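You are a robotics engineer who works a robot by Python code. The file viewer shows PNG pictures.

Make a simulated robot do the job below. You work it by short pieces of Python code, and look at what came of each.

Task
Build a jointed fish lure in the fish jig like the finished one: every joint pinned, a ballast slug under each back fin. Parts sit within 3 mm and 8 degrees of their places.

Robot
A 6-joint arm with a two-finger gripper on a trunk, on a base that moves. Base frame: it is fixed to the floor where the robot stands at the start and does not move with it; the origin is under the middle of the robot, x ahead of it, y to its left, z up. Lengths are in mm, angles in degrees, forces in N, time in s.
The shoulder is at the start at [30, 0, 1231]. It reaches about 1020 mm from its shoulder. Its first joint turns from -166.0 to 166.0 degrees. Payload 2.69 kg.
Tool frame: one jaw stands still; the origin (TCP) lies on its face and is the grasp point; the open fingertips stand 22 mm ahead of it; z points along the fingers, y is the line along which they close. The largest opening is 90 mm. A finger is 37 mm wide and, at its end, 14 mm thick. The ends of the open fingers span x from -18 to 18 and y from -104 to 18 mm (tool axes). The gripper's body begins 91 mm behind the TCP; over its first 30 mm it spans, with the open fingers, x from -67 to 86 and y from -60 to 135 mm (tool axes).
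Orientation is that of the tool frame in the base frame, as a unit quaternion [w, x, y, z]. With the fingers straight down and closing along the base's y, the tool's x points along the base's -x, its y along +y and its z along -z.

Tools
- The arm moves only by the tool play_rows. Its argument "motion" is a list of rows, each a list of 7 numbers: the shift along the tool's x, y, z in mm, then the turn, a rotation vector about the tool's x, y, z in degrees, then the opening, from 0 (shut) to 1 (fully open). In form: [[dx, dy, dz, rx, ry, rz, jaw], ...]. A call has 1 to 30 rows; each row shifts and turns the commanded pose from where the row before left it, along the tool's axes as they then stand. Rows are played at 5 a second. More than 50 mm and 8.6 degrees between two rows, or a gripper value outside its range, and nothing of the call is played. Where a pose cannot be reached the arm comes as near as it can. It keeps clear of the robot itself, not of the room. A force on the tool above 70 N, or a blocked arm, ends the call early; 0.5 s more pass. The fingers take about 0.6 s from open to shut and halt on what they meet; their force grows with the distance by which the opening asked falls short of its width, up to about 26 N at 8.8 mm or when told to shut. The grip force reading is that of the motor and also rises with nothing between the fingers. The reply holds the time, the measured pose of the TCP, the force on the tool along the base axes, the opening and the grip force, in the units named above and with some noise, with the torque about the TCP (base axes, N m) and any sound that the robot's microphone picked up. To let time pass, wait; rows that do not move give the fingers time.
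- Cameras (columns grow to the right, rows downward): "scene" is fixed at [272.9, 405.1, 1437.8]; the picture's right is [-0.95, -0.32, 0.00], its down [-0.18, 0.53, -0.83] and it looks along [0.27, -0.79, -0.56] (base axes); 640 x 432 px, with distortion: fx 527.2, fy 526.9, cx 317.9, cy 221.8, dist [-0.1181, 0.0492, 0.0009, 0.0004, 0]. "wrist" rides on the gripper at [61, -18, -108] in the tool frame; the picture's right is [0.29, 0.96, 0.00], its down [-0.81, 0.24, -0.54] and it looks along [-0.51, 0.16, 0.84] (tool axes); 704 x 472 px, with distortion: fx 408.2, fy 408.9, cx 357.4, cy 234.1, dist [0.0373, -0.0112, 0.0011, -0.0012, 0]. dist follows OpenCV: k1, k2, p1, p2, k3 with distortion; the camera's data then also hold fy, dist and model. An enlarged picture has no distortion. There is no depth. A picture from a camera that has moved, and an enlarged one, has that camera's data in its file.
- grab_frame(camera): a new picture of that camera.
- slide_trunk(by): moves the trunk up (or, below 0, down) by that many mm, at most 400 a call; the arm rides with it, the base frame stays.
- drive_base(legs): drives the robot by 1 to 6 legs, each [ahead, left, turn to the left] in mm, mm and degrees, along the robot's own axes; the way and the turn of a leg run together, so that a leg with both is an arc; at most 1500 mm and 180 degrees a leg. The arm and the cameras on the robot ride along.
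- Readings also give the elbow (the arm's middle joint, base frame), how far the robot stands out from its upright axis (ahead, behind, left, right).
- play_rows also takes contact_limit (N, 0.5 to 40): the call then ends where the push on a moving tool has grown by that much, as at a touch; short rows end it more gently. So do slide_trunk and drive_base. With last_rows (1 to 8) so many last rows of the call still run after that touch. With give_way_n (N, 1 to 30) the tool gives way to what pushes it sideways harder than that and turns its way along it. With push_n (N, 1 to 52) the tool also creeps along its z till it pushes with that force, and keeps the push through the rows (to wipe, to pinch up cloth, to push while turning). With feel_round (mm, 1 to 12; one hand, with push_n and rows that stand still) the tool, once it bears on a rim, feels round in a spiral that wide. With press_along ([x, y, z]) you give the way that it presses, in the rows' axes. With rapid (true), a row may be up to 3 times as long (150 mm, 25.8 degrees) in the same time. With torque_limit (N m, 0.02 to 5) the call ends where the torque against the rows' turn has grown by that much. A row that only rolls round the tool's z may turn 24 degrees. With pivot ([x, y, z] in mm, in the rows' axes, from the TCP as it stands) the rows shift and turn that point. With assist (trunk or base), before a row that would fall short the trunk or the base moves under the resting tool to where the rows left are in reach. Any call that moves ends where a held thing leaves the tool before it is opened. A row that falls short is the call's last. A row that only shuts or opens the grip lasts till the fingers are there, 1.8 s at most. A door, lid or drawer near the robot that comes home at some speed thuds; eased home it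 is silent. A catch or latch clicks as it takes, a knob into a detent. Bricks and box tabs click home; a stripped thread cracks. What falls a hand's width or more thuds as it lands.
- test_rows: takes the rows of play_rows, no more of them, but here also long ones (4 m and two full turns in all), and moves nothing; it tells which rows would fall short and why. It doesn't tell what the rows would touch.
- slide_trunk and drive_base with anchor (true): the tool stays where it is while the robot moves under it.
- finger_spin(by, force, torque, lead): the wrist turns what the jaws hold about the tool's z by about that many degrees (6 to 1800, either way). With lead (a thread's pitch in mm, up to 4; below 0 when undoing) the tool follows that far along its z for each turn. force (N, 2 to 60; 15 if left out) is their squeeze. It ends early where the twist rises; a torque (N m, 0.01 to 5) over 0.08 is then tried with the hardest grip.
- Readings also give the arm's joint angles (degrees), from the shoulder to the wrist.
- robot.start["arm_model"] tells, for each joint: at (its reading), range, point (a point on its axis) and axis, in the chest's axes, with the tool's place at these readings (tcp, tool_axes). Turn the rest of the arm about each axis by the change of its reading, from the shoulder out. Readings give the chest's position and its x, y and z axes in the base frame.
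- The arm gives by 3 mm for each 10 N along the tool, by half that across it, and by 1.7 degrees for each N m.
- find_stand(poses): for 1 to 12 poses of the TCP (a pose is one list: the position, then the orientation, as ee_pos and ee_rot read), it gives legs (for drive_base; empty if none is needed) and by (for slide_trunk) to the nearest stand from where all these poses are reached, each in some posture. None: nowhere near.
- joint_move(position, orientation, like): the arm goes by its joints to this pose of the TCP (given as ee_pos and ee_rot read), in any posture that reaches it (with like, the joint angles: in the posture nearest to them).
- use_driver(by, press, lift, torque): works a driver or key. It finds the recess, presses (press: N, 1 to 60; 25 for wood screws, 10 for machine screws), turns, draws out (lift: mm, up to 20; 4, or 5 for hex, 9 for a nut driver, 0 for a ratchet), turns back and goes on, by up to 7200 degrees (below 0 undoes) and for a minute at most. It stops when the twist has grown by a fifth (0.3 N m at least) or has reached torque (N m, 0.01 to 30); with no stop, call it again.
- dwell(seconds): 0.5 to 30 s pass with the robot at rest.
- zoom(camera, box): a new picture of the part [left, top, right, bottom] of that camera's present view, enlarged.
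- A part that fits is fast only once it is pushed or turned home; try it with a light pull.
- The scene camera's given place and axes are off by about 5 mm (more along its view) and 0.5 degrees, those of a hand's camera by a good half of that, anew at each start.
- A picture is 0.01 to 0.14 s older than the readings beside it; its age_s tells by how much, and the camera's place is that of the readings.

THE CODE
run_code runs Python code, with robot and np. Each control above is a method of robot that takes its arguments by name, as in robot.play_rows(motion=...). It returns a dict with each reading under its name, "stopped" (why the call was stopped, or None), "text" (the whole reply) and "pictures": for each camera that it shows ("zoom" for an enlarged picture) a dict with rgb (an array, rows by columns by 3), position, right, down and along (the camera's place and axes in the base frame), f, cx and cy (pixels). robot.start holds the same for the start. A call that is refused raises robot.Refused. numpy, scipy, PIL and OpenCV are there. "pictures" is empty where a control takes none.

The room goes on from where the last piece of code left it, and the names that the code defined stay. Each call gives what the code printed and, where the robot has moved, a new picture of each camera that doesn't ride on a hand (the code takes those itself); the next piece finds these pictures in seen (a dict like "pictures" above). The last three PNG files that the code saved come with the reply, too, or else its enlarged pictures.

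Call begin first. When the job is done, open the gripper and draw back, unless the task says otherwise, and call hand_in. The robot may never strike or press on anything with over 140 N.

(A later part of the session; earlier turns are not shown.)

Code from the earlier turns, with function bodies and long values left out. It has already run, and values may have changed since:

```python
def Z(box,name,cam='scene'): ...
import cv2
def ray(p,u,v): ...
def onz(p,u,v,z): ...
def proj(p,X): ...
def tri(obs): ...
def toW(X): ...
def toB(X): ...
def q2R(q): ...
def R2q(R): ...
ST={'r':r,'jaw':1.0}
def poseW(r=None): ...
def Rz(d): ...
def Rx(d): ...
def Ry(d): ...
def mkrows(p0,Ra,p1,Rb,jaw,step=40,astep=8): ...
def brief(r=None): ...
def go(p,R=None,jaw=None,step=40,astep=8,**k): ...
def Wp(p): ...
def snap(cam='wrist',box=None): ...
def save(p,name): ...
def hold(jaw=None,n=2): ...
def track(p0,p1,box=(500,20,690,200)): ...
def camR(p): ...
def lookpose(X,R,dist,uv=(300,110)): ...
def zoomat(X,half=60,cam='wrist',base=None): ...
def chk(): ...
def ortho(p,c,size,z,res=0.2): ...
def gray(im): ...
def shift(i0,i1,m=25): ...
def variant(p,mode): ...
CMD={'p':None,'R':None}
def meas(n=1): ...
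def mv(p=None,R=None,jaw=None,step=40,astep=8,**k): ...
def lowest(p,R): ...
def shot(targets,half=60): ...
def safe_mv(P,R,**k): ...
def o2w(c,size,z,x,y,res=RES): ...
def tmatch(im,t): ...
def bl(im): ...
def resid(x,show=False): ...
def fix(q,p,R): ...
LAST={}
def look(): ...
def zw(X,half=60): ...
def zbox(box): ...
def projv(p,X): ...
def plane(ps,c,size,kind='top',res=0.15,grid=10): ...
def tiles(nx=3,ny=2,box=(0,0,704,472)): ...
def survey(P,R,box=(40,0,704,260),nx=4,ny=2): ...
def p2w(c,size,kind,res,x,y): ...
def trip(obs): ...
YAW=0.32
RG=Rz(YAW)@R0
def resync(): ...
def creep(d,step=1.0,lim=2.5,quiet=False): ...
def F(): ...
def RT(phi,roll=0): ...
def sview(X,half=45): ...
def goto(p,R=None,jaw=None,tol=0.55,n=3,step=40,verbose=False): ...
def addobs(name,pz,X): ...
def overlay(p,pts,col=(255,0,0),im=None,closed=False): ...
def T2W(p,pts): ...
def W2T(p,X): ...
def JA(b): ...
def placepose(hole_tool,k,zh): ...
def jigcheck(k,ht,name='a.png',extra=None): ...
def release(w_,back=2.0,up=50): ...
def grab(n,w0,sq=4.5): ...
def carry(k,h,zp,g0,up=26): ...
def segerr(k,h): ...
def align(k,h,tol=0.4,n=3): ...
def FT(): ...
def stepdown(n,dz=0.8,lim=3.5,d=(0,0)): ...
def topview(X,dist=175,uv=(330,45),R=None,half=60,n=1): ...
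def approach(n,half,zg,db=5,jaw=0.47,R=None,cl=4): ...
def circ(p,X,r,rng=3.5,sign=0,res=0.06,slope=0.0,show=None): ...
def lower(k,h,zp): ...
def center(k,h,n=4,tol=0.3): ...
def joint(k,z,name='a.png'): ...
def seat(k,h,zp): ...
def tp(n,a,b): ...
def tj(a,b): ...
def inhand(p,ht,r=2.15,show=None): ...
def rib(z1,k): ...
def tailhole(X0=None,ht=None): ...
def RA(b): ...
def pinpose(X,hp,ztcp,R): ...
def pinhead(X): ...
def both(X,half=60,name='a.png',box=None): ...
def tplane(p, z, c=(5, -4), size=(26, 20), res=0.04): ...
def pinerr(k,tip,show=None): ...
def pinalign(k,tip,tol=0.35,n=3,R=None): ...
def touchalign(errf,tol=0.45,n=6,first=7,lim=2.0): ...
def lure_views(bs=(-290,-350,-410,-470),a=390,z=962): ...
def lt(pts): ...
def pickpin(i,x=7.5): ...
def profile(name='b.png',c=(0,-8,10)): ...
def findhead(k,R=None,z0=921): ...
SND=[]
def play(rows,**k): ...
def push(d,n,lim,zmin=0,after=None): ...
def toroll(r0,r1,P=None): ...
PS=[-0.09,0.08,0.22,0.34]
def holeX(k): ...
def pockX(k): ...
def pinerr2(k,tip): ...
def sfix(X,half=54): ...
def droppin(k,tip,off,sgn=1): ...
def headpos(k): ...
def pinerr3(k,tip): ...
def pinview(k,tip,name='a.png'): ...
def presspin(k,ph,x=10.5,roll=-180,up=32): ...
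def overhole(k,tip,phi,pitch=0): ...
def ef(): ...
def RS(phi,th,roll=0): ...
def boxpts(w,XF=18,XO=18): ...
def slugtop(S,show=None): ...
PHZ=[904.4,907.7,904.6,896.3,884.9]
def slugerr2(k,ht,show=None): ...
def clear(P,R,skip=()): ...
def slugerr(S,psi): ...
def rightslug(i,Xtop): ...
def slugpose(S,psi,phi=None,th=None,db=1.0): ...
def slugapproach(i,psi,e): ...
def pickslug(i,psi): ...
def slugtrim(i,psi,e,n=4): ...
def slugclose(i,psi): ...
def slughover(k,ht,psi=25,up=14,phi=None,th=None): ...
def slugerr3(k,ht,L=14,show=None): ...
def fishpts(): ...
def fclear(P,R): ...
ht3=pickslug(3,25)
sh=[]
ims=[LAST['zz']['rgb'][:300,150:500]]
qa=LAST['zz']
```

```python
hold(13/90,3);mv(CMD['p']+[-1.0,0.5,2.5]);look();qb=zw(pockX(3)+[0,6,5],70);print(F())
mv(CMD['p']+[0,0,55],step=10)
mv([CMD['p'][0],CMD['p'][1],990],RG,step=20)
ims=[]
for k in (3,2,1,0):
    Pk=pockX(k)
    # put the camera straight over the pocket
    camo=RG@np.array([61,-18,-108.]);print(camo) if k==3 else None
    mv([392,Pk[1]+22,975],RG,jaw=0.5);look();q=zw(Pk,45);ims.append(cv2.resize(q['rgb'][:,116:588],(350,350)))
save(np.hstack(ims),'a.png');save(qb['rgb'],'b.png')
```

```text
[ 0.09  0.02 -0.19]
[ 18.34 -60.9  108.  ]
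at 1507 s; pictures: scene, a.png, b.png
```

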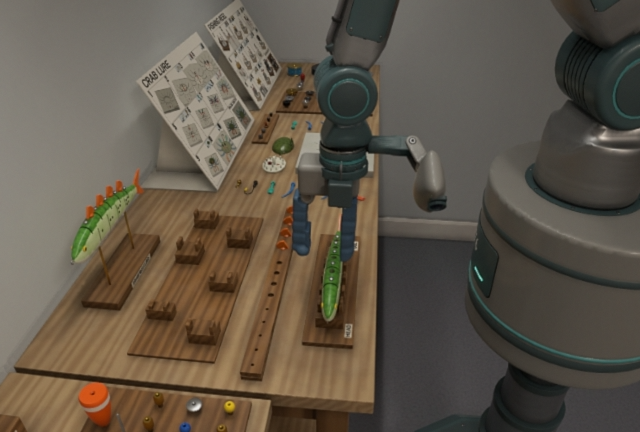

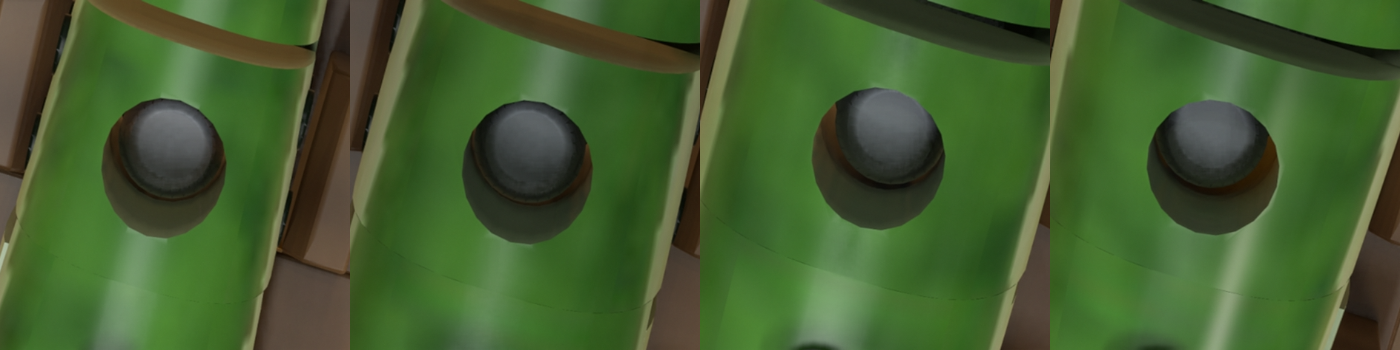

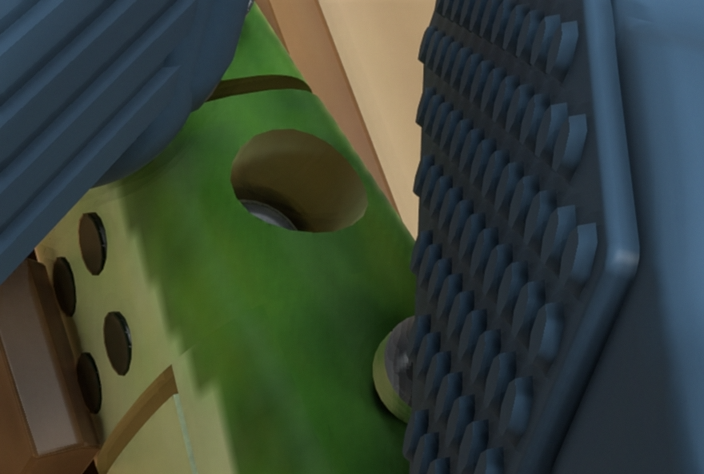

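```python
FINB=[-464,-506,-548,-590]
FZ=[905.3,905.3,900.8,891.7]
CM=np.array([-15.4,-0.5,3.3])
def finpose(O,th,roll,xc=1.5,tiph=1.0):
    R=RS(0,th,roll);u=-R[:,2]*[1,1,0];u/=np.linalg.norm(u)
    hc=tiph+(22-CM[2])*np.cos(np.radians(th))
    return O+xc*u+[0,0,hc]-R@CM,R
def q_(P,R):
    return P,R
for th in (45,50,55,60):
    for i in range(4):
        P,R=finpose(np.array([511,FINB[i],837.5]),th,-90);print(th,i,clear(P,R,skip=('fins',)))
    for k in (0,3):
        O=pockX(k);O[2]=FZ[k];P,R=finpose(O,th,-180);print(th,'place',k,clear(P,R),fclear(P,R)[0])
print(ST['r'].get('joint angles'),[k for k in ST['r']])
print([(j['at'],j['range']) for j in robot.start['arm_model']['joints']] if 'joints' in robot.start['arm_model'] else robot.start['arm_model'])
```

```text
45 0 [('h1c', 22.5), ('hb', 32.0), ('rack', 33.2)]
45 1 [('h1c', 22.1), ('hb', 32.0), ('rack', 33.2)]
45 2 [('hb', 32.0), ('rack', 33.2), ('h1c', 43.8)]
45 3 [('h1c', 26.7), ('hb', 32.0), ('rack', 33.2)]
45 place 0 [('body', 22.7), ('rear', 54.0), ('jig', 62.7)] 29.7
45 place 3 [('rear', 20.1), ('jig', 49.1), ('body', 52.4)] 37.5
50 0 [('h1c', 15.4), ('hb', 19.8), ('h4c', 23.6)]
50 1 [('h1c', 15.2), ('hb', 19.8), ('rack', 30.6)]
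50 2 [('hb', 19.8), ('rack', 30.6), ('h1c', 36.5)]
50 3 [('h1c', 16.9), ('hb', 19.8), ('rack', 30.6)]
50 place 0 [('body', 18.5), ('rear', 49.3), ('jig', 58.5)] 25.6
50 place 3 [('rear', 15.9), ('jig', 44.9), ('body', 53.8)] 34.4
55 0 [('hb', 5.3), ('h1c', 8.2), ('h4c', 13.2)]
55 1 [('hb', 5.3), ('h1c', 9.0), ('h4c', 24.5)]
55 2 [('hb', 5.3), ('rack', 28.1), ('h1c', 30.0)]
55 3 [('hb', 5.3), ('h1c', 6.7), ('h1b', 24.1)]
55 place 0 [('body', 14.2), ('rear', 41.4), ('jig', 54.2)] 21.5
55 place 3 [('rear', 11.6), ('jig', 40.6), ('body', 55.0)] 31.2
60 0 [('hb', 0.0), ('h1c', 0.5), ('h4c', 3.1)]
60 1 [('hb', 0.0), ('h1c', 4.5), ('h4b', 15.8)]
60 2 [('hb', 0.0), ('h1c', 24.5), ('rack', 25.7)]
60 3 [('hb', 0.0), ('h1c', 0.0), ('h1b', 14.4)]
60 place 0 [('body', 9.7), ('rear', 33.2), ('jig', 49.7)] 17.4
60 place 3 [('rear', 7.1), ('jig', 36.1), ('fins', 49.8)] 28.0
[-11.5, 28.9, 0.0, 136.0, 0.4, 14.9, -78.9] ['stopped', 'text', 'time_s', 'ee_pos', 'ee_rot', 'contact_force', 'mean force', 'wrist_torque', 'gripper_width', 'grip_force', 'joint angles', 'elbow', 'trunk travel left (down, up)', 'robot x, y, heading', 'stands out', 'chest position', 'chest axes', 'pictures']
{'at': [69.04, 20.14, 0.0, 122.48, -0.03, 37.31, -69.03], 'range': [[-164.0, 164.0], [-84.0, 118.0], [0.0, 0.0], [2.0, 147.0], [-164.0, 164.0], [-115.0, 115.0], [-172.0, 172.0]], 'point': [[28.8, 2.2, -172.4], [28.6, 2.5, 0.7], [43.4, -36.4, 115.0], [91.4, -161.8, 368.3], [128.7, -259.2, 297.3], [184.2, -404.0, 95.4], [184.3, -404.2, 25.4]], 'axis': [[0.0012, -0.002, -1.0], [0.9338, 0.3577, 0.0004], [0.0, 0.0, 0.0], [0.9338, 0.3577, 0.0004], [0.2181, -0.5685, -0.7932], [0.9337, 0.3581, 0.0001], [0.0013, -0.0032, -1.0]], 'slides': [False, False, False, False, False, False, False], 'tcp': [184.6, -404.7, -142.6], 'tool_axes':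 [[-1.0, -0.0001, -0.0013], [-0.0001, 1.0, -0.0032], [0.0013, -0.0032, -1.0]]}
at 1507 s; pictures: none, as the robot has not moved
```

```python
def testpath(poses):
    rows=[];p0,Ra=CMD['p'],CMD['R'];marks=[]
    for P,R in poses:
        rows+=mkrows(p0,Ra,np.array(P,float),R,0.2,300,46);p0,Ra=np.array(P,float),R;marks.append(len(rows))
    print(marks,robot.test_rows(motion=rows)['text'][:700])
for i in (0,3):
    Pp,Rp=finpose(np.array([511,FINB[i],837.5]),50,-90)
    O=pockX(i);O[2]=FZ[i];Pl,Rl=finpose(O,50,-180)
    testpath([(Pp+[0,0,120],RT(0,-90)),(Pp+[0,0,120],Rp),(Pp,Rp),(Pp+[0,0,120],Rp),(Pl+[0,0,60],Rl),(Pl,Rl)])
    Pp,Rp=finpose(np.array([511,FINB[i],837.5]),50,90);Pl,Rl=finpose(O,50,0)
    print('alt',clear(Pp,Rp,skip=('fins',)))
    testpath([(Pp+[0,0,120],RS(0,50,0)),(Pp+[0,0,120],Rp),(Pp,Rp),(Pp+[0,0,120],Rp),(Pl+[0,0,60],Rl),(Pl,Rl)])
```

```text
[2, 4, 5, 6, 8, 9] every row is in reach
alt [('rear', 0.0), ('body', 9.9), ('jig', 12.9)]
[2, 4, 5, 6, 8, 9] would fall short: row 4, 5, 6, 7 (row 4: joint 4 at its end (1 is at the shoulder); short by 1.0 mm and 21.0 degrees; another posture of the arm reaches the last pose; with assist the robot looks for a place from which the rows are in reach)
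[2, 4, 5, 6, 8, 9] every row is in reach
alt [('rear', 20.6), ('rack', 29.9), ('bench', 40.7)]
[2, 4, 5, 6, 8, 9] would fall short: row 4, 5, 6, 7 (row 4: joint 4 at its end (1 is at the shoulder); short by 1.0 mm and 34.0 degrees; another posture of the arm reaches the last pose; with assist the robot looks for a place from which the rows are in reach)
at 1507 s; pictures: scene
```

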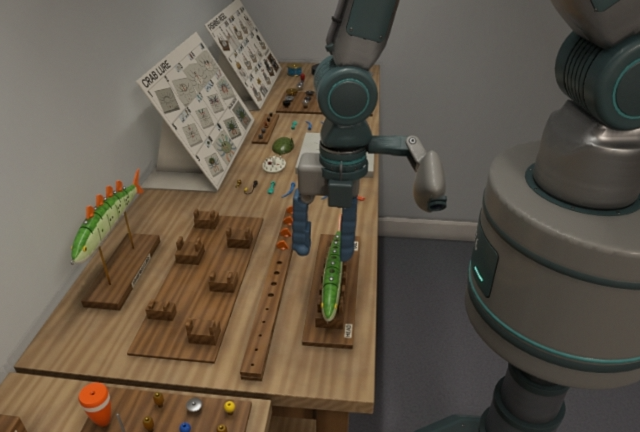

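```python
TH=52
O0=np.array([511,FINB[0],837.5])
Pp,Rp=finpose(O0,TH,-90);print(Pp,clear(Pp,Rp,skip=('fins',)))
mv([470,-430,1000],RG,jaw=14/90)
mv([500,FINB[0]+20,985],RT(0,-90))
mv([490,FINB[0]+2,930]);look();qv=zw(O0+[0,0,8],60);bv=LAST['b']
mv([505,FINB[0]+2,975])
safe_mv(Pp+[0,2,100],Rp,astep=6)
creep([0,0,-70],5,2.5);goto(Pp+[0,2,25],Rp,n=2,tol=0.8,step=5)
look();q=zw(O0+[0,0,8],60)
save(np.hstack([qv['rgb'][:435],q['rgb'][:435]]),'a.png')
save(np.hstack([plane(qv,O0+[0,0,1.5],(36,30),'top',0.08,5),plane(q,O0+[0,0,1.5],(36,30),'top',0.08,5)]),'b.png')
print(ST['r']['joint angles'])
```

```text
[ 505.62 -463.53  864.18] [('h1c', 12.5), ('hb', 14.0), ('h4c', 19.5)]
[7.4, 73.6, 0.0, 68.1, -5.9, 90.0, -4.7]
at 1522 s; pictures: scene, a.png, b.png
```

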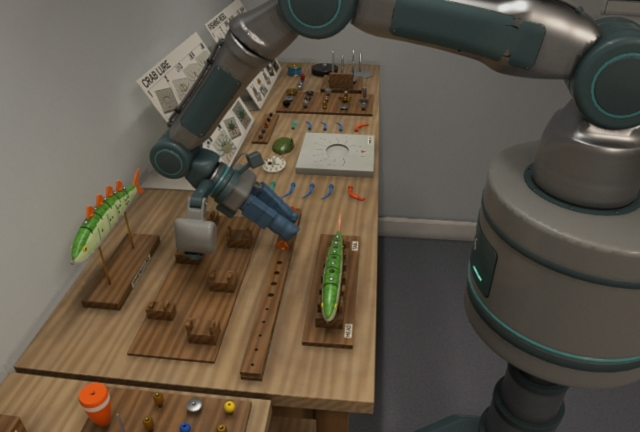

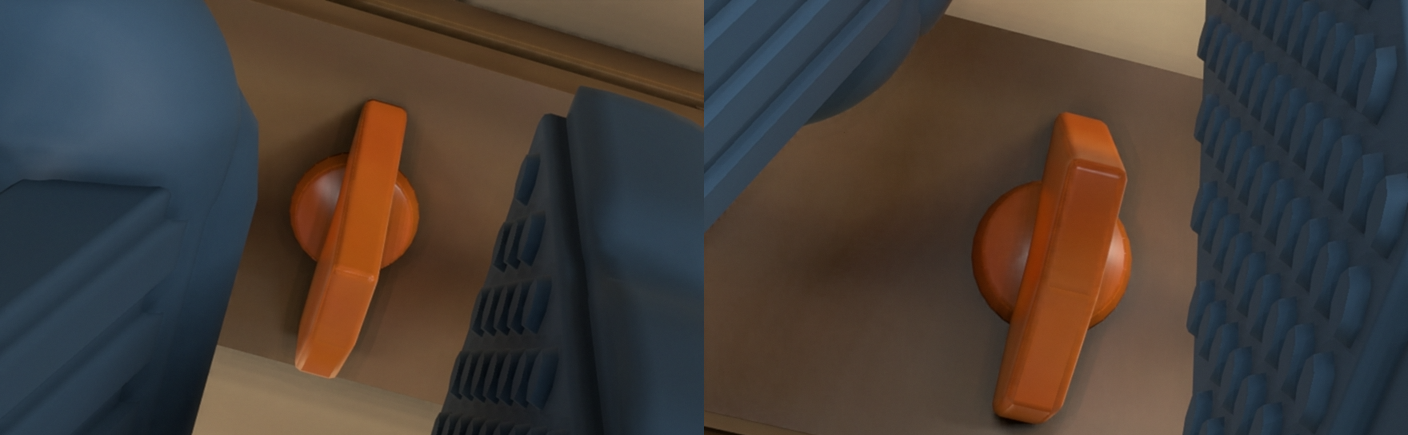

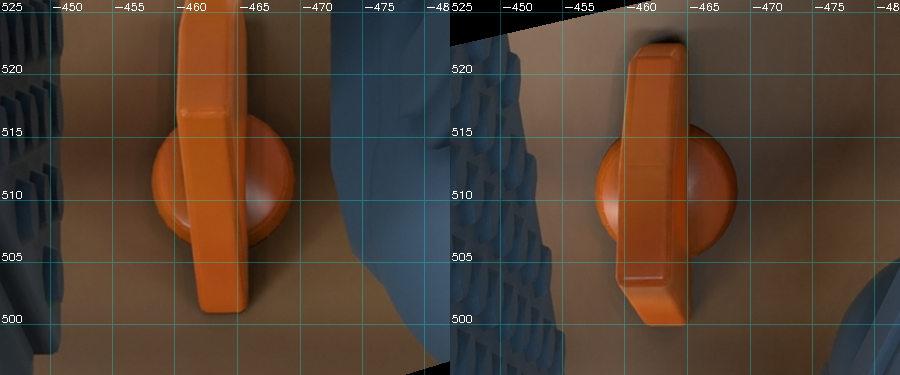

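```python
CM=np.array([-15.4,-1.3,3.5])
def flange(O,rng=2.5,show=None):
    look();zz=zw(O+[0,0,6],60);LAST['zz']=zz
    X,s=circ(zz,O+[0,0,1.0],5.65,rng,show=show);return X-[0,0,1.0],round(s,2)
def finerr(O,show=None):
    X,s=flange(O,show=show);P,R=finpose(X,TH,-90);e=LAST['p']-P;print('  flange',X,s,'err',e,'tool',W2T(LAST['zz'],X));return e,s
sh=[];e,s=finerr(O0,sh)
t=creep([-e[0],1.5-e[1],8-e[2]],2,2.0);e,s=finerr(O0,sh)
save(np.hstack([LAST['zz']['rgb'][:435],sview(O0+[0,0,12],54)['rgb'][:435]]),'a.png')
save(np.hstack([cv2.resize(s,(330,330)) for s in sh]),'b.png')
```

```text
flange [ 510.58 -463.28  837.5 ] 0.5 err [-1.27  0.6  24.98] tool [-44.73  -1.96  26.64]
  flange [ 511.72 -463.76  837.5 ] 0.5 err [-0.63  0.96  7.85] tool [-30.83  -2.33  16.59]
at 1526 s; pictures: scene, a.png, b.png
```

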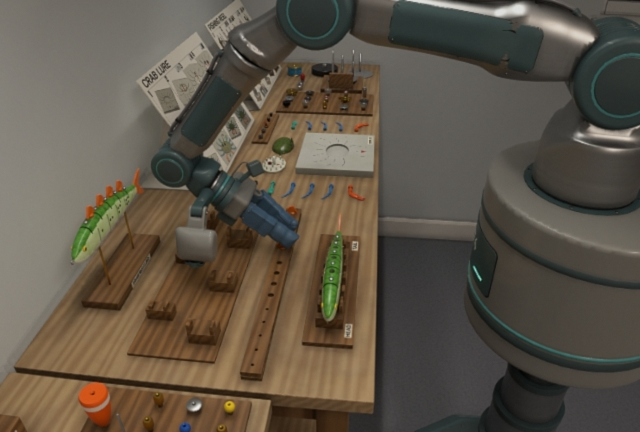

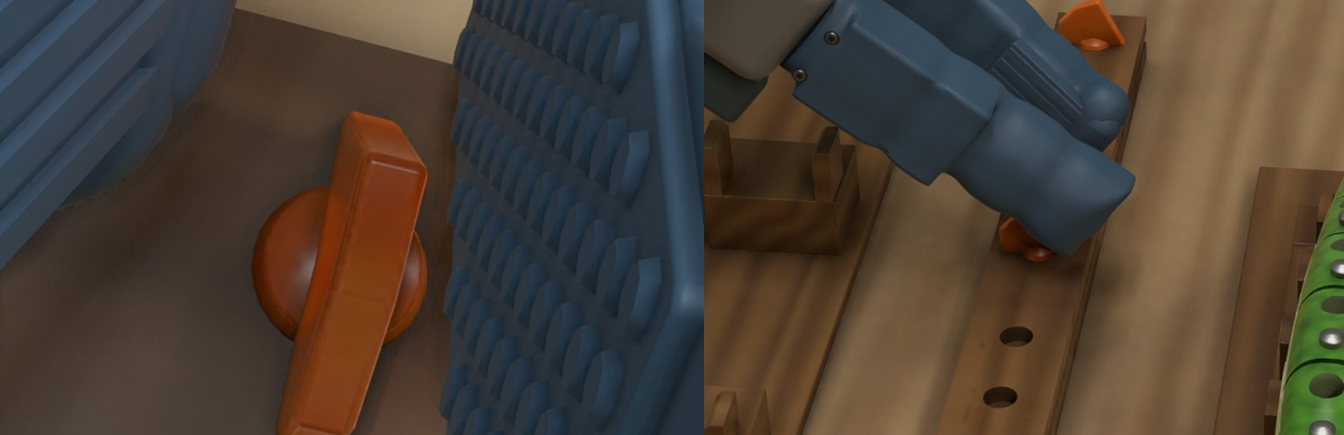

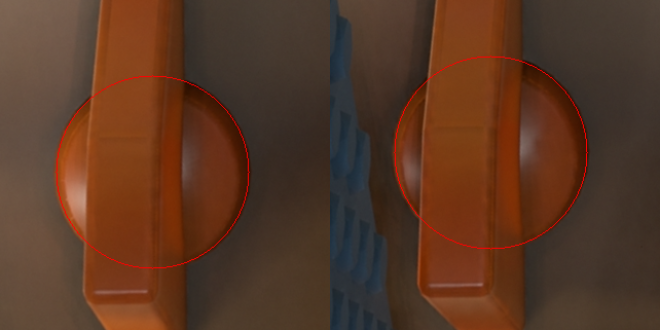

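```python
t=creep([0.3,0,-11],0.7,2.0);e,s=finerr(O0);print(F())
save(np.hstack([LAST['zz']['rgb'][:435],sview(O0+[0,0,12],54)['rgb'][:435]]),'a.png')
```

```text
touch: stopped in row 16: the force on the tool changed by as much as was asked; the commanded po p [ 506.63 -461.69  862.75] F [-0.46 -1.13  1.7 ] mean [-0.46 -1.07  1.19]
  flange [ 511.84 -464.3   837.5 ] 0.48 err [ 0.03  1.39 -1.43] tool [-23.1   -2.71  11.44]
[ 0.12 -1.3   1.5 ]
at 1531 s; pictures: scene, a.png
```

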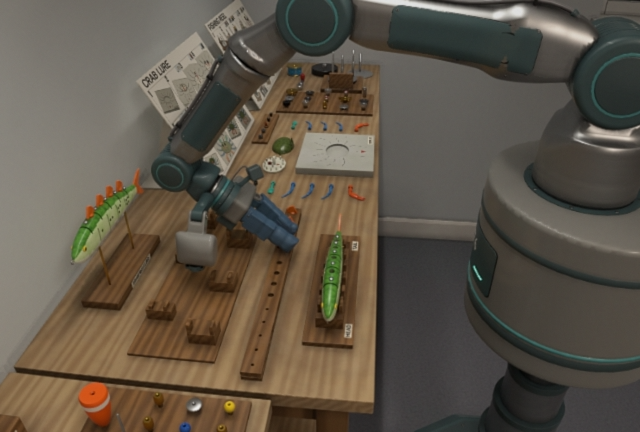

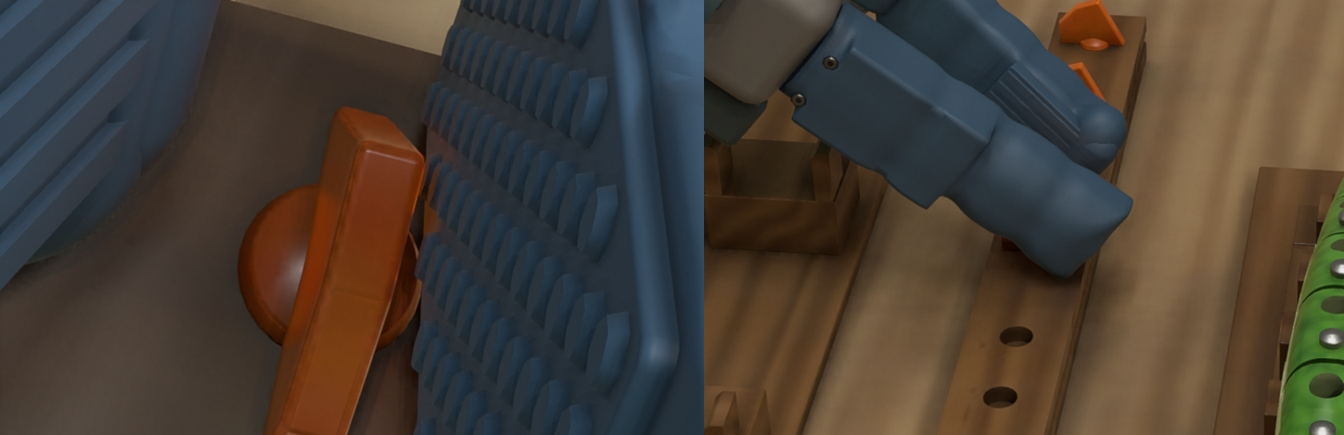

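```python
mv(CMD['p']+[0,0,1.1]);mv(CMD['p']+[0,-1.1,0]);e,s=finerr(O0);print(F());qa=LAST['zz']
hold(9.5/90,2);hold(6/90,3);e,s=finerr(O0);print(F(),ST['r']['gripper_width'],ST['r']['grip_force'])
save(np.hstack([qa['rgb'][:435],LAST['zz']['rgb'][:435]]),'a.png')
```

```text
flange [ 510.28 -462.8   837.5 ] 0.45 err [0.6  0.72 0.38] tool [-24.17  -2.06  13.  ]
[-0.21  0.19 -0.17]
  flange [ 511.   -464.48  837.5 ] 0.32 err [0.59 0.63 0.03] tool [-23.95  -2.    12.68]
[-0.13  0.17  0.05] 6.2 0.1
at 1536 s; pictures: scene, a.png
```

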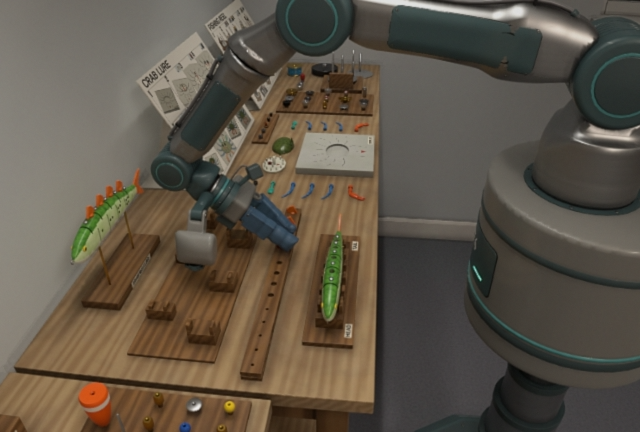

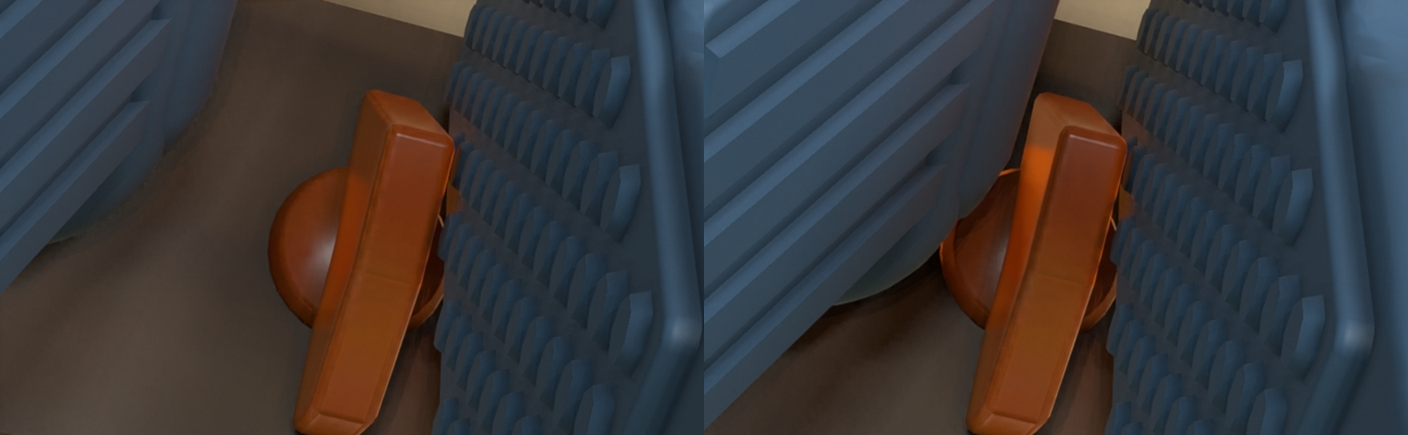

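```python
mv(CMD['p']+[0,-0.6,0]);e,s=finerr(O0);qa=LAST['zz'];print(F())
hold(0.0,4);e,s=finerr(O0);print(F(),ST['r']['gripper_width'],ST['r']['grip_force'])
save(np.hstack([qa['rgb'][:435],LAST['zz']['rgb'][:435]]),'a.png')
```

```text
flange [ 510.94 -464.48  837.5 ] 0.31 err [0.65 0.63 0.03] tool [-23.91  -2.    12.72]
[ 0.11 -0.02  0.17]
  flange [ 513.46 -465.44  837.5 ] 0.11 err [-1.58  1.51  0.29] tool [-25.38  -2.95  11.34]
[0.2  0.98 0.27] 3.7 23.2
at 1540 s; pictures: scene, a.png
```

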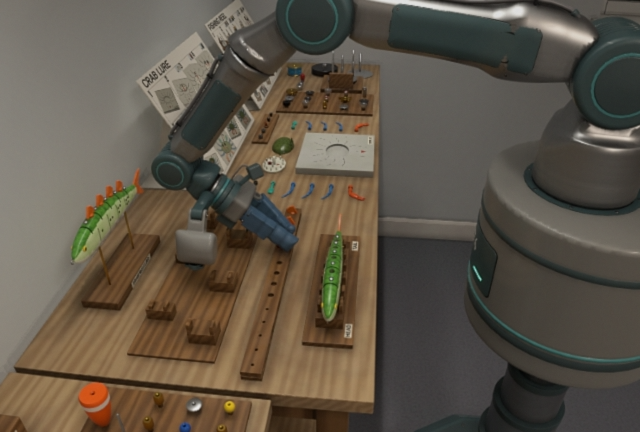

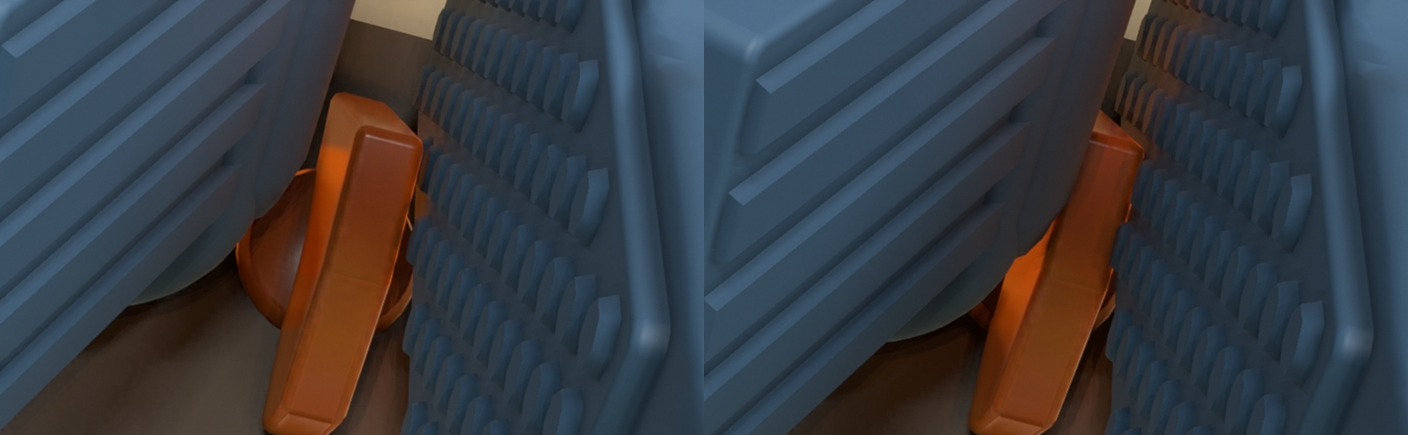

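```python
hfin=np.array([-23.95,-1.2,12.7])  # flange bottom centre in tool frame
FBX=[300,185,420,290]
s0=zbox(FBX)
t=creep([0,0,4],0.7,5.0);print(F());t=creep([0,0,12],1.0,5.0);ST['r']=robot.dwell(seconds=1);look();s1=zbox(FBX);print(F(),ST['r']['gripper_width'],ST['r']['grip_force'])
save(np.hstack([s0['rgb'],s1['rgb']]),'a.png');save(sview(T2W(s1,hfin),54)['rgb'],'b.png')
```

```text
[-0.1   2.07 -0.6 ]
[-0.09 -0.14 -0.06] 3.7 23.7
at 1546 s; pictures: scene, a.png, b.png
```

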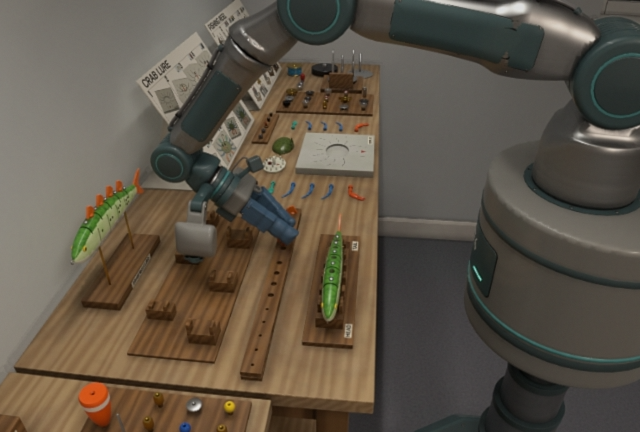

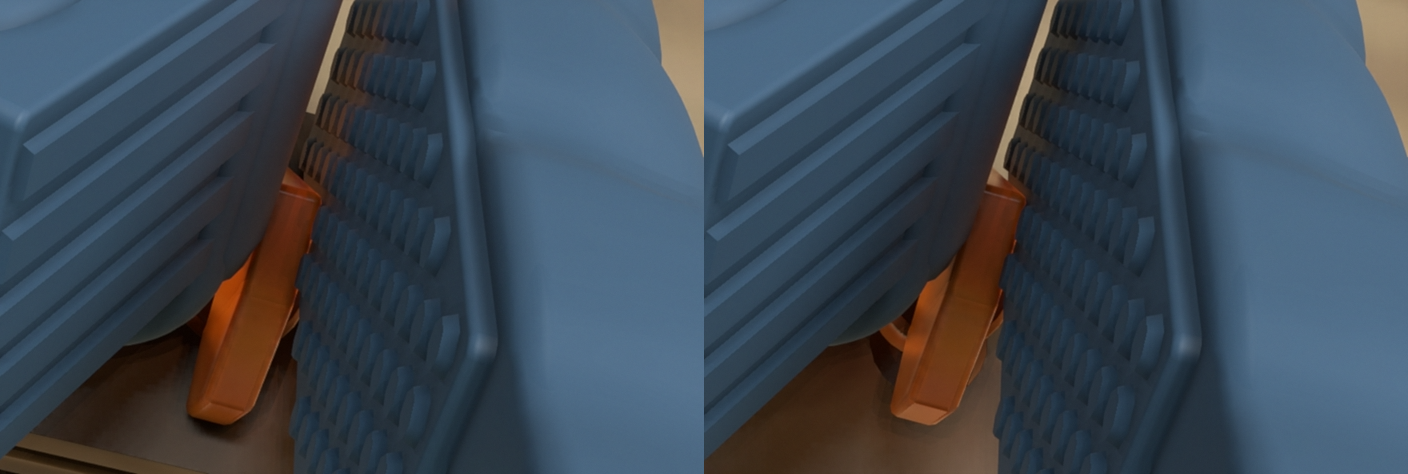

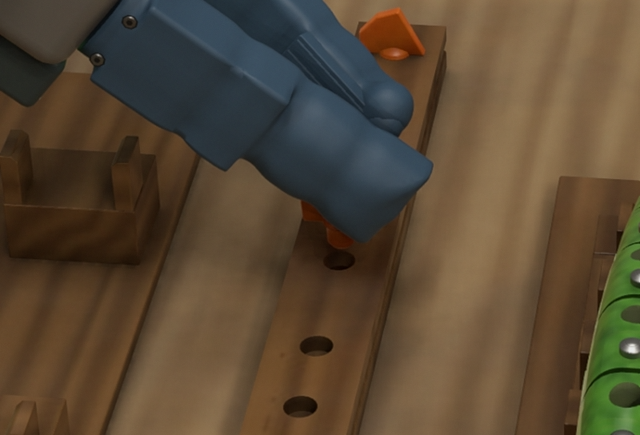

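```python
def finM(al,be):
    s,c=np.sin(np.radians(TH)),np.cos(np.radians(TH))
    w=np.array([s,al,-c]);w/=np.linalg.norm(w);u=np.array([-c,be,-s]);u-=w*(u@w);u/=np.linalg.norm(u)
    return np.stack([u,np.cross(w,u),w],1)
uW=Rz(YAW)@[0,-1,0];MW=np.stack([uW,np.cross([0,0,1],uW),[0,0,1.]],1)
def finplace(k,hfin,M,up):
    R=MW@M.T;O=pockX(k);O[2]=FZ[k]+up;return O-R@hfin,R
print(np.abs(finplace(0,hfin,finM(0,0),0)[1]-RS(0,TH,-180)).max())
hfin=np.array([-23.95,-1.5,12.7]);M=finM(0.043,-0.06)
Pl,Rl=finplace(0,hfin,M,30)
mv(CMD['p']+[0,0,100],step=15)
testpath([((CMD['p']+Pl+[0,0,30])/2,RS(0,TH,-135)),(Pl+[0,0,30],Rl),(Pl,Rl),(Pl-[0,0,32],Rl)])
print(CMD['p'],Pl)
safe_mv(Pl+[0,0,30],Rl,step=20,astep=5);goto(Pl,Rl,n=2,tol=0.7,step=8)
look();s2=zbox(FBX);print(ST['r']['joint angles'],ST['r']['gripper_width'])
save(np.hstack([s2['rgb'][:435],sview(pockX(0)+[0,0,15],54)['rgb'][:435]]),'a.png')
```

```text
2.255140518769849e-16
[1, 2, 3, 4] every row is in reach
[ 506.63 -463.39  979.85] [ 405.34 -317.25  962.03]
[18.7, 47.1, 0.0, 127.4, 65.7, 54.2, 3.0] 3.7
at 1557 s; pictures: scene, a.png
```

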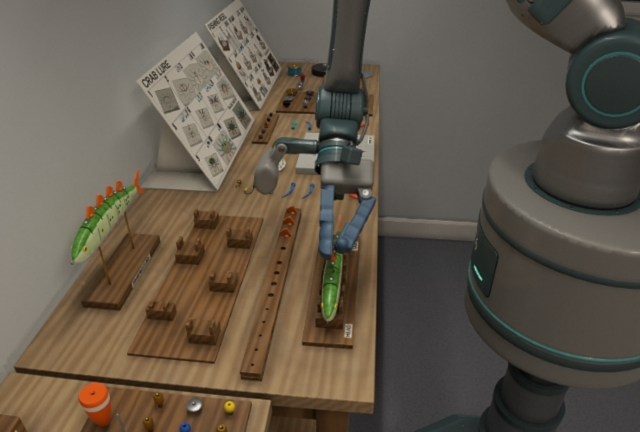

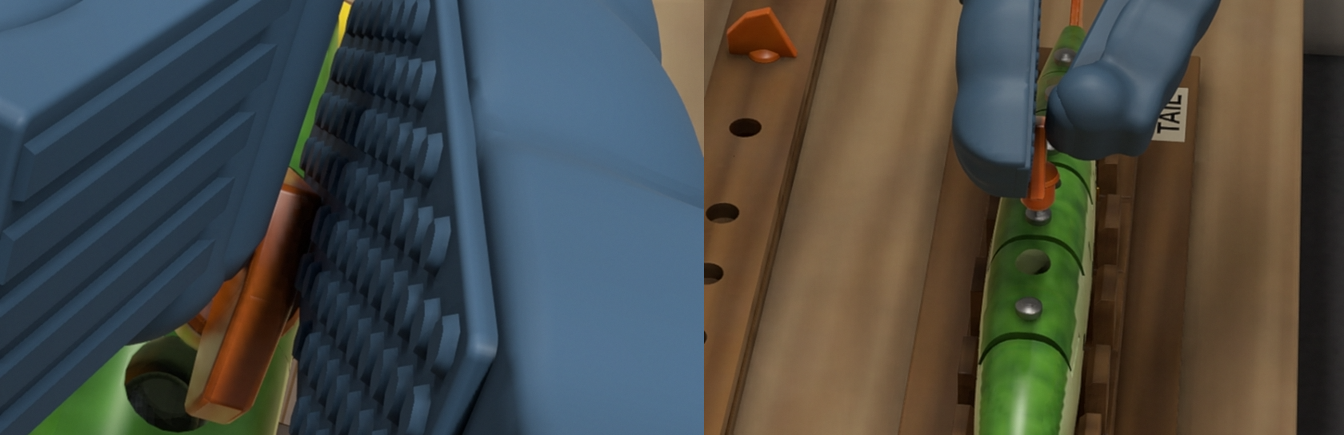

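```python
def bigview(q,X,half,scale,curves=()):
    u,v=projv(q,np.array(X,float)[None]);u=float(u[0]);v=float(v[0])
    A=np.array([[scale,0,scale*(half-u)],[0,scale,scale*(half-v)]]);n=int(2*half*scale)
    im=cv2.warpAffine(q['rgb'],A,(n,n),flags=cv2.INTER_CUBIC);ov=im.copy()
    for C,col in curves:
        uu,vv=projv(q,C);pts=np.stack([uu,vv,np.ones_like(uu)],1)@A.T
        cv2.polylines(ov,[np.round(pts*8).astype(np.int32)],False,col,1,cv2.LINE_AA,3)
    return im,ov
def ring(X,r,slope=0,sad=0):
    t=np.radians(np.arange(0,361,10));return np.array(X)+np.stack([r*np.cos(t),r*np.sin(t),slope*r*np.sin(t)-sad*np.cos(t)**2],1)
PROF=np.array([[-10.5,1.5],[-1.5,19.5],[6,17],[12,10],[12,1.5],[-10.5,1.5]])
def fincurves(Ow,Mw,PL=10):
    out=[(ring(Ow+Mw[:,2]*1.0,5.65),(0,255,255)),(ring(Ow-Mw[:,2]*PL,4.5),(255,255,0))]
    for sg in(-1,1): out.append((Ow+PROF[:,:1]*Mw[:,0]+PROF[:,1:]*Mw[:,2]+sg*1.8*Mw[:,1],(255,255,255)))
    return out
def finlook(k,hfin,M,name='a.png'):
    look();Pk=pockX(k);zz=zw(Pk+[0,-8,5],70);LAST['zz']=zz
    H=holeX(k+1).copy();H[2]=PHZ[k+1];Xh,sh_=circ(zz,H,3.55,2.5)
    Ow=LAST['p']+LAST['R']@hfin;Mw=LAST['R']@M
    Xp,sp=circ(zz,Pk-[0,0,0.7],4.95,2.5,slope=PS[k])
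    print('  O',Ow,'| pocket',(Ow-Xp)[:2],round(sp,2),'| via pin',(Ow-Xh-(Pk-H))[:2],round(sh_,2),'| kin',(Ow-Pk)[:2],'| h',round(Ow[2]-FZ[k],1),F())
    q=sfix(Pk+[0,0,12]);LAST['sq']=q
    cv=fincurves(Ow,Mw)+[(ring(Pk,4.95,PS[k],1.2),(255,0,0))]
    im,ov=bigview(q,Pk+[0,0,14],75,3,cv);im2,ov2=bigview(zz,Pk+[0,-6,10],225,1,cv+[(ring(H,3.55),(255,0,255))])
    save(np.hstack([im,ov,ov2]),name);return Ow,Xp,Xh
finlook(0,hfin,M,'b.png')
t=creep([0,0,-15],1.5,2.0)
finlook(0,hfin,M);
```

```text
O [ 405.69 -321.    935.03] | pocket [-0.87  0.28] 0.52 | via pin [-0.51  1.  ] 0.89 | kin [0.39 1.  ] | h 29.7 [-0.09  0.    0.14]
  O [ 404.37 -322.61  920.83] | pocket [-2.13  1.85] 0.31 | via pin [-1.23  0.41] 0.9 | kin [-0.93 -0.61] | h 15.5 [-0.06  0.05 -0.04]
at 1561 s; pictures: scene, b.png, a.png
```

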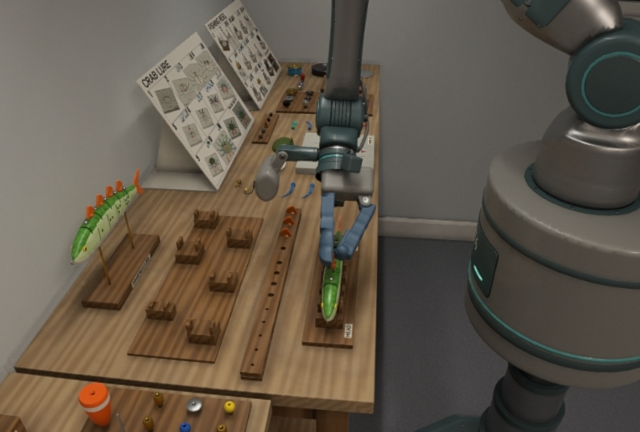

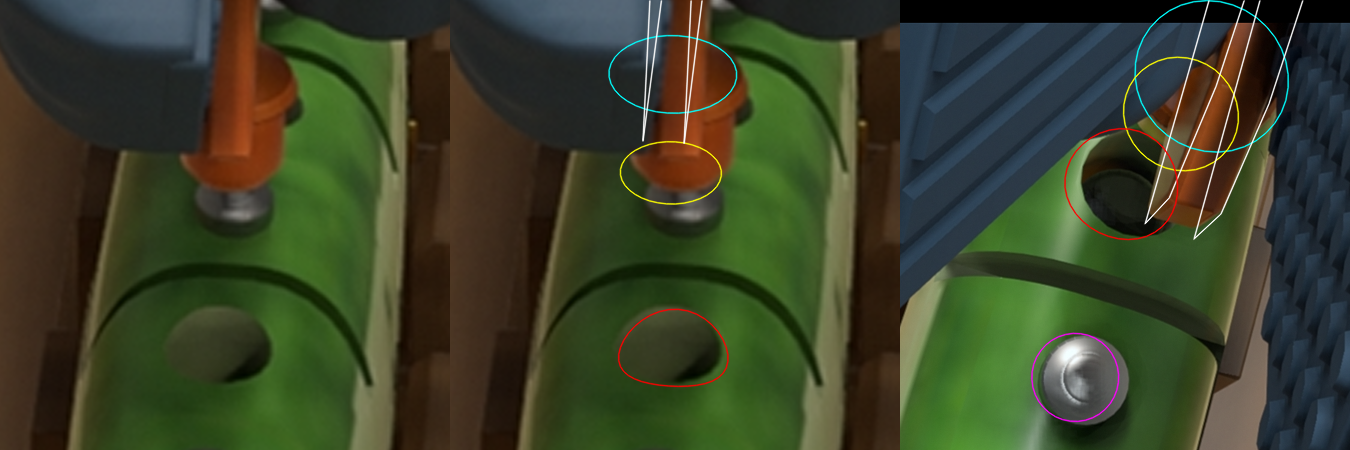

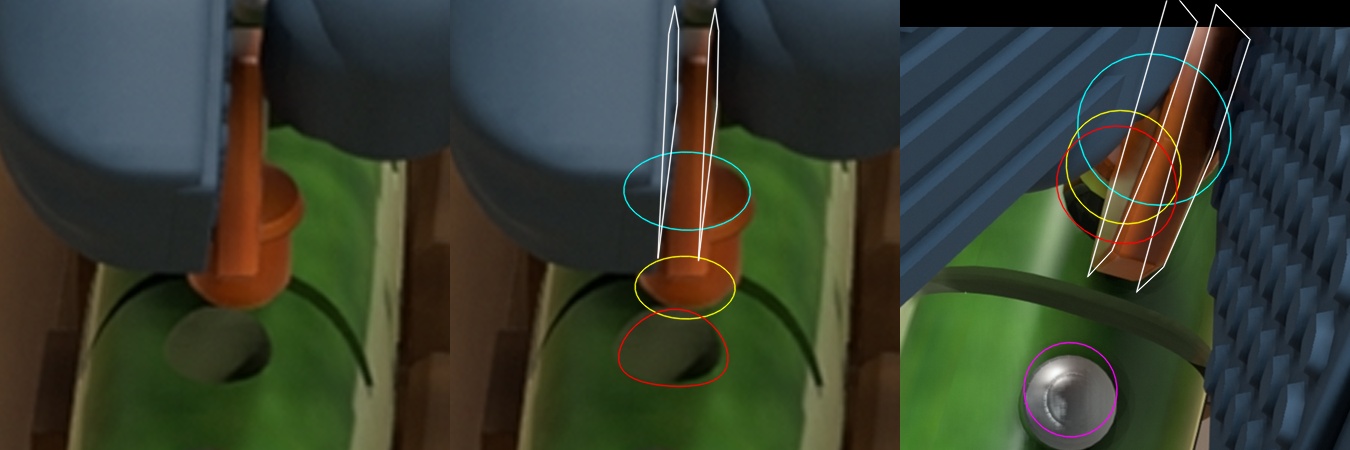

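```python
mv(CMD['p']+[1.6,-0.7,0]);t=creep([0,0,-6],1.0,2.0)
finlook(0,hfin,M);
```

```text
O [ 406.95 -322.61  915.13] | pocket [ 1.17 -1.63] 0.18 | via pin [ 0.51 -0.25] 0.84 | kin [ 1.65 -0.61] | h 9.8 [ 0.19 -0.05  0.39]
at 1565 s; pictures: scene, a.png
```

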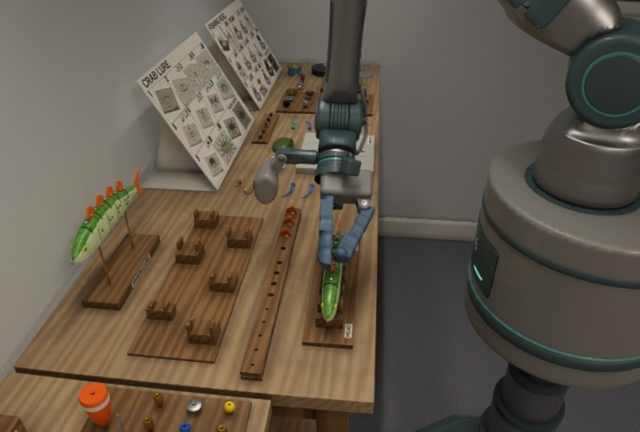

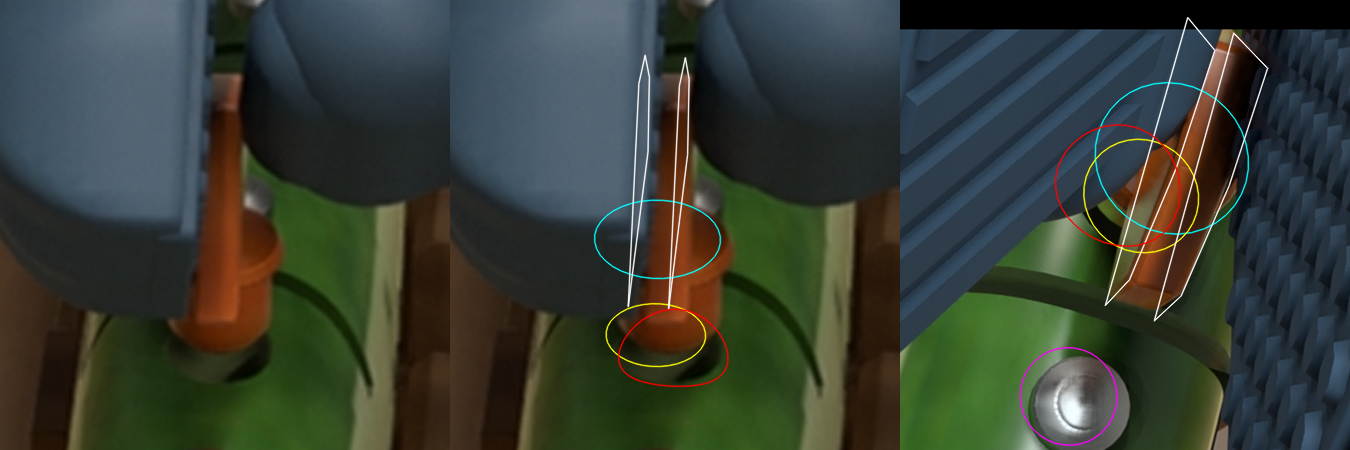

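```python
t=creep([0,0,-7],0.6,2.0)
finlook(0,hfin,M);
```

```text
O [ 406.56 -322.65  908.61] | pocket [ 3.66 -2.57] 0.19 | via pin [ 0.54 -0.71] 0.84 | kin [ 1.26 -0.65] | h 3.3 [ 0.3   0.38 -0.24]
at 1568 s; pictures: scene, a.png
```

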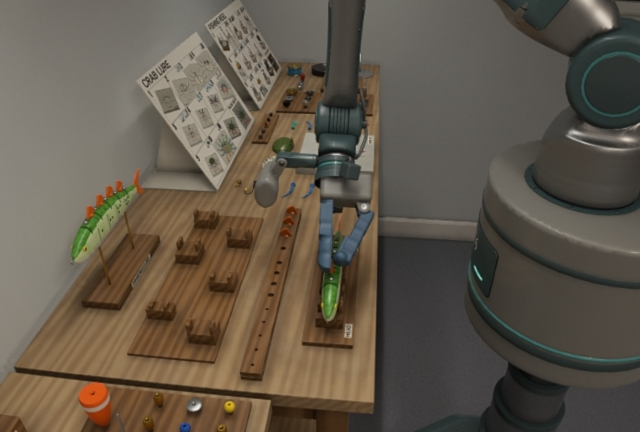

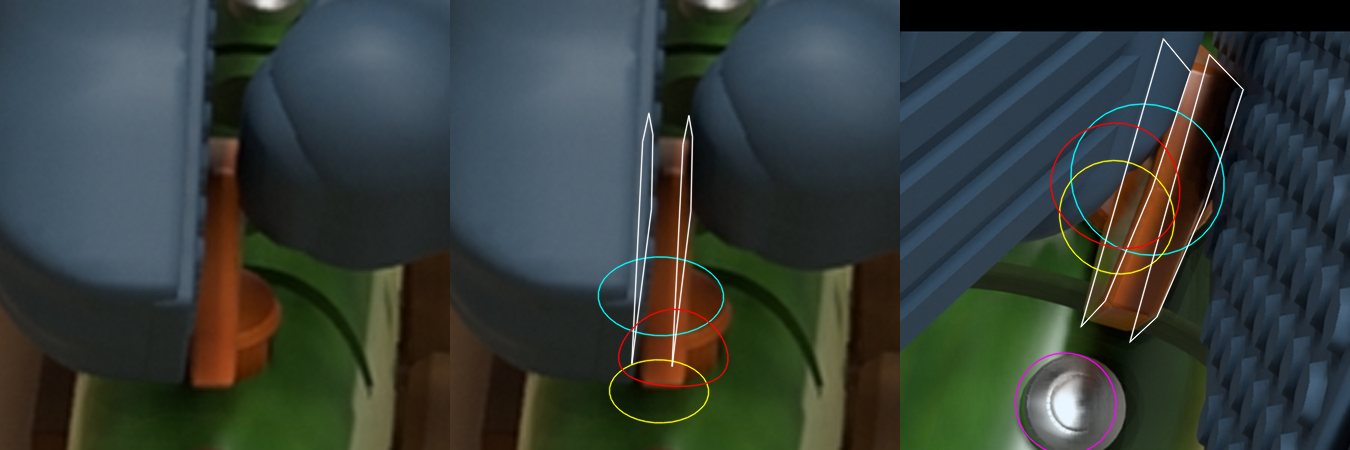

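```python
def finpush(k,hfin,n=10,lim=12,d=0.8,hmin=-2.5):
    n0=len(SND)
    for i in range(n):
        r=mv(CMD['p']+[0,0,-d]);p,R,b=meas();f=toW(ST['r']['mean force']);h=(p+R@hfin)[2]-FZ[k]
        if 'heard' in ST['r']['text']: print('   >> (dwell)',ST['r']['text'].split('heard')[1][:30]);SND.append('dwell')
        print('   h',round(h,1),'cmd',round((CMD['p']+CMD['R']@hfin)[2]-FZ[k],1),f,ST['r']['gripper_width'])
        if np.linalg.norm(f)>lim or h<hmin or len(SND)>n0: break
    return SND[n0:]
print(finpush(0,hfin,n=9,lim=7))
finlook(0,hfin,M);
```

```text
h 1.5 cmd 1.2 [ 0.53 -0.32 -0.21] 3.7
   h 0.9 cmd 0.4 [0.04 0.03 0.07] 3.7
   h 0.8 cmd -0.4 [ 0.06  0.21 -0.09] 3.7
   >> heard: snap
   h 1.0 cmd -1.2 [-0.12  0.73  4.1 ] 3.7
['heard: snap']
  O [ 406.   -323.08  906.26] | pocket [ 2.74 -2.28] 0.14 | via pin [ 0.52 -0.84] 0.85 | kin [ 0.7  -1.08] | h 1.0 [-0.07  0.73  4.32]
at 1573 s; pictures: scene, a.png
```

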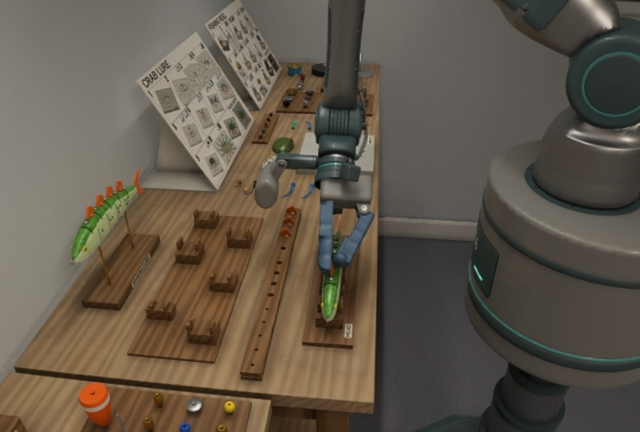

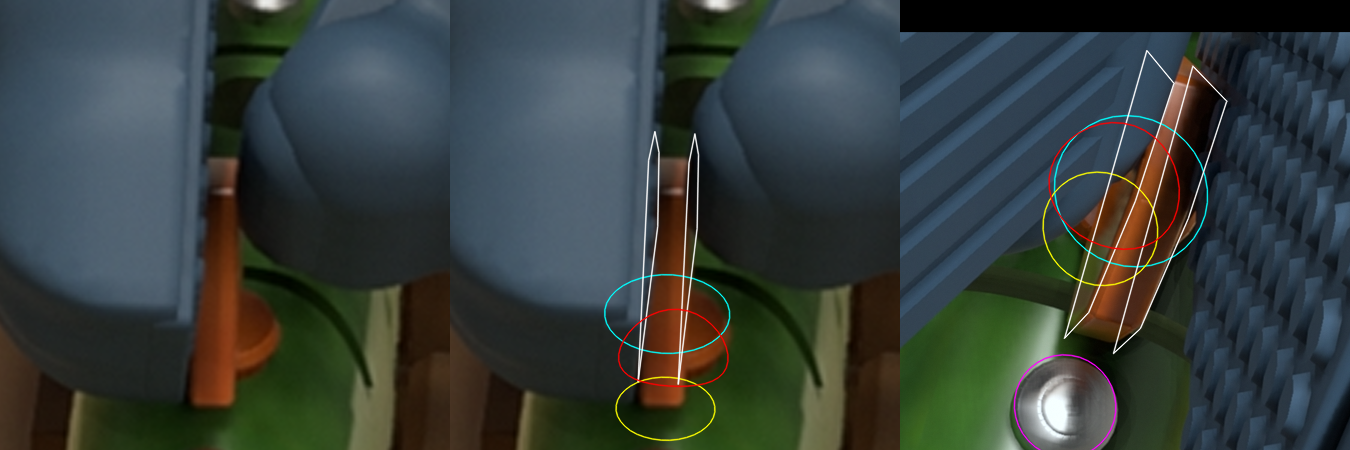

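```python
print(finpush(0,hfin,n=2,lim=7))
mv(CMD['p']+[0,0,2.0]);print(F())
hold(13/90,3);mv(CMD['p']+[1.5,0,0.5]);print(F());look();qa=zw(pockX(0)+[0,0,8],70)
t=creep([0,-4,30],2,3.0)
look();qb=zw(pockX(0)+[0,0,8],70)
save(np.hstack([qb['rgb'][:435],sview(pockX(0)+[0,0,12],54)['rgb'][:435]]),'a.png')
```

```text
h 0.9 cmd -2.0 [-0.24  0.54  6.91] 3.7
   h 0.9 cmd -2.8 [ 0.19  1.28 11.21] 3.7
[]
[-0.62  0.46  4.12]
[ 0.22  0.16 -0.21]
at 1583 s; pictures: scene, a.png
```

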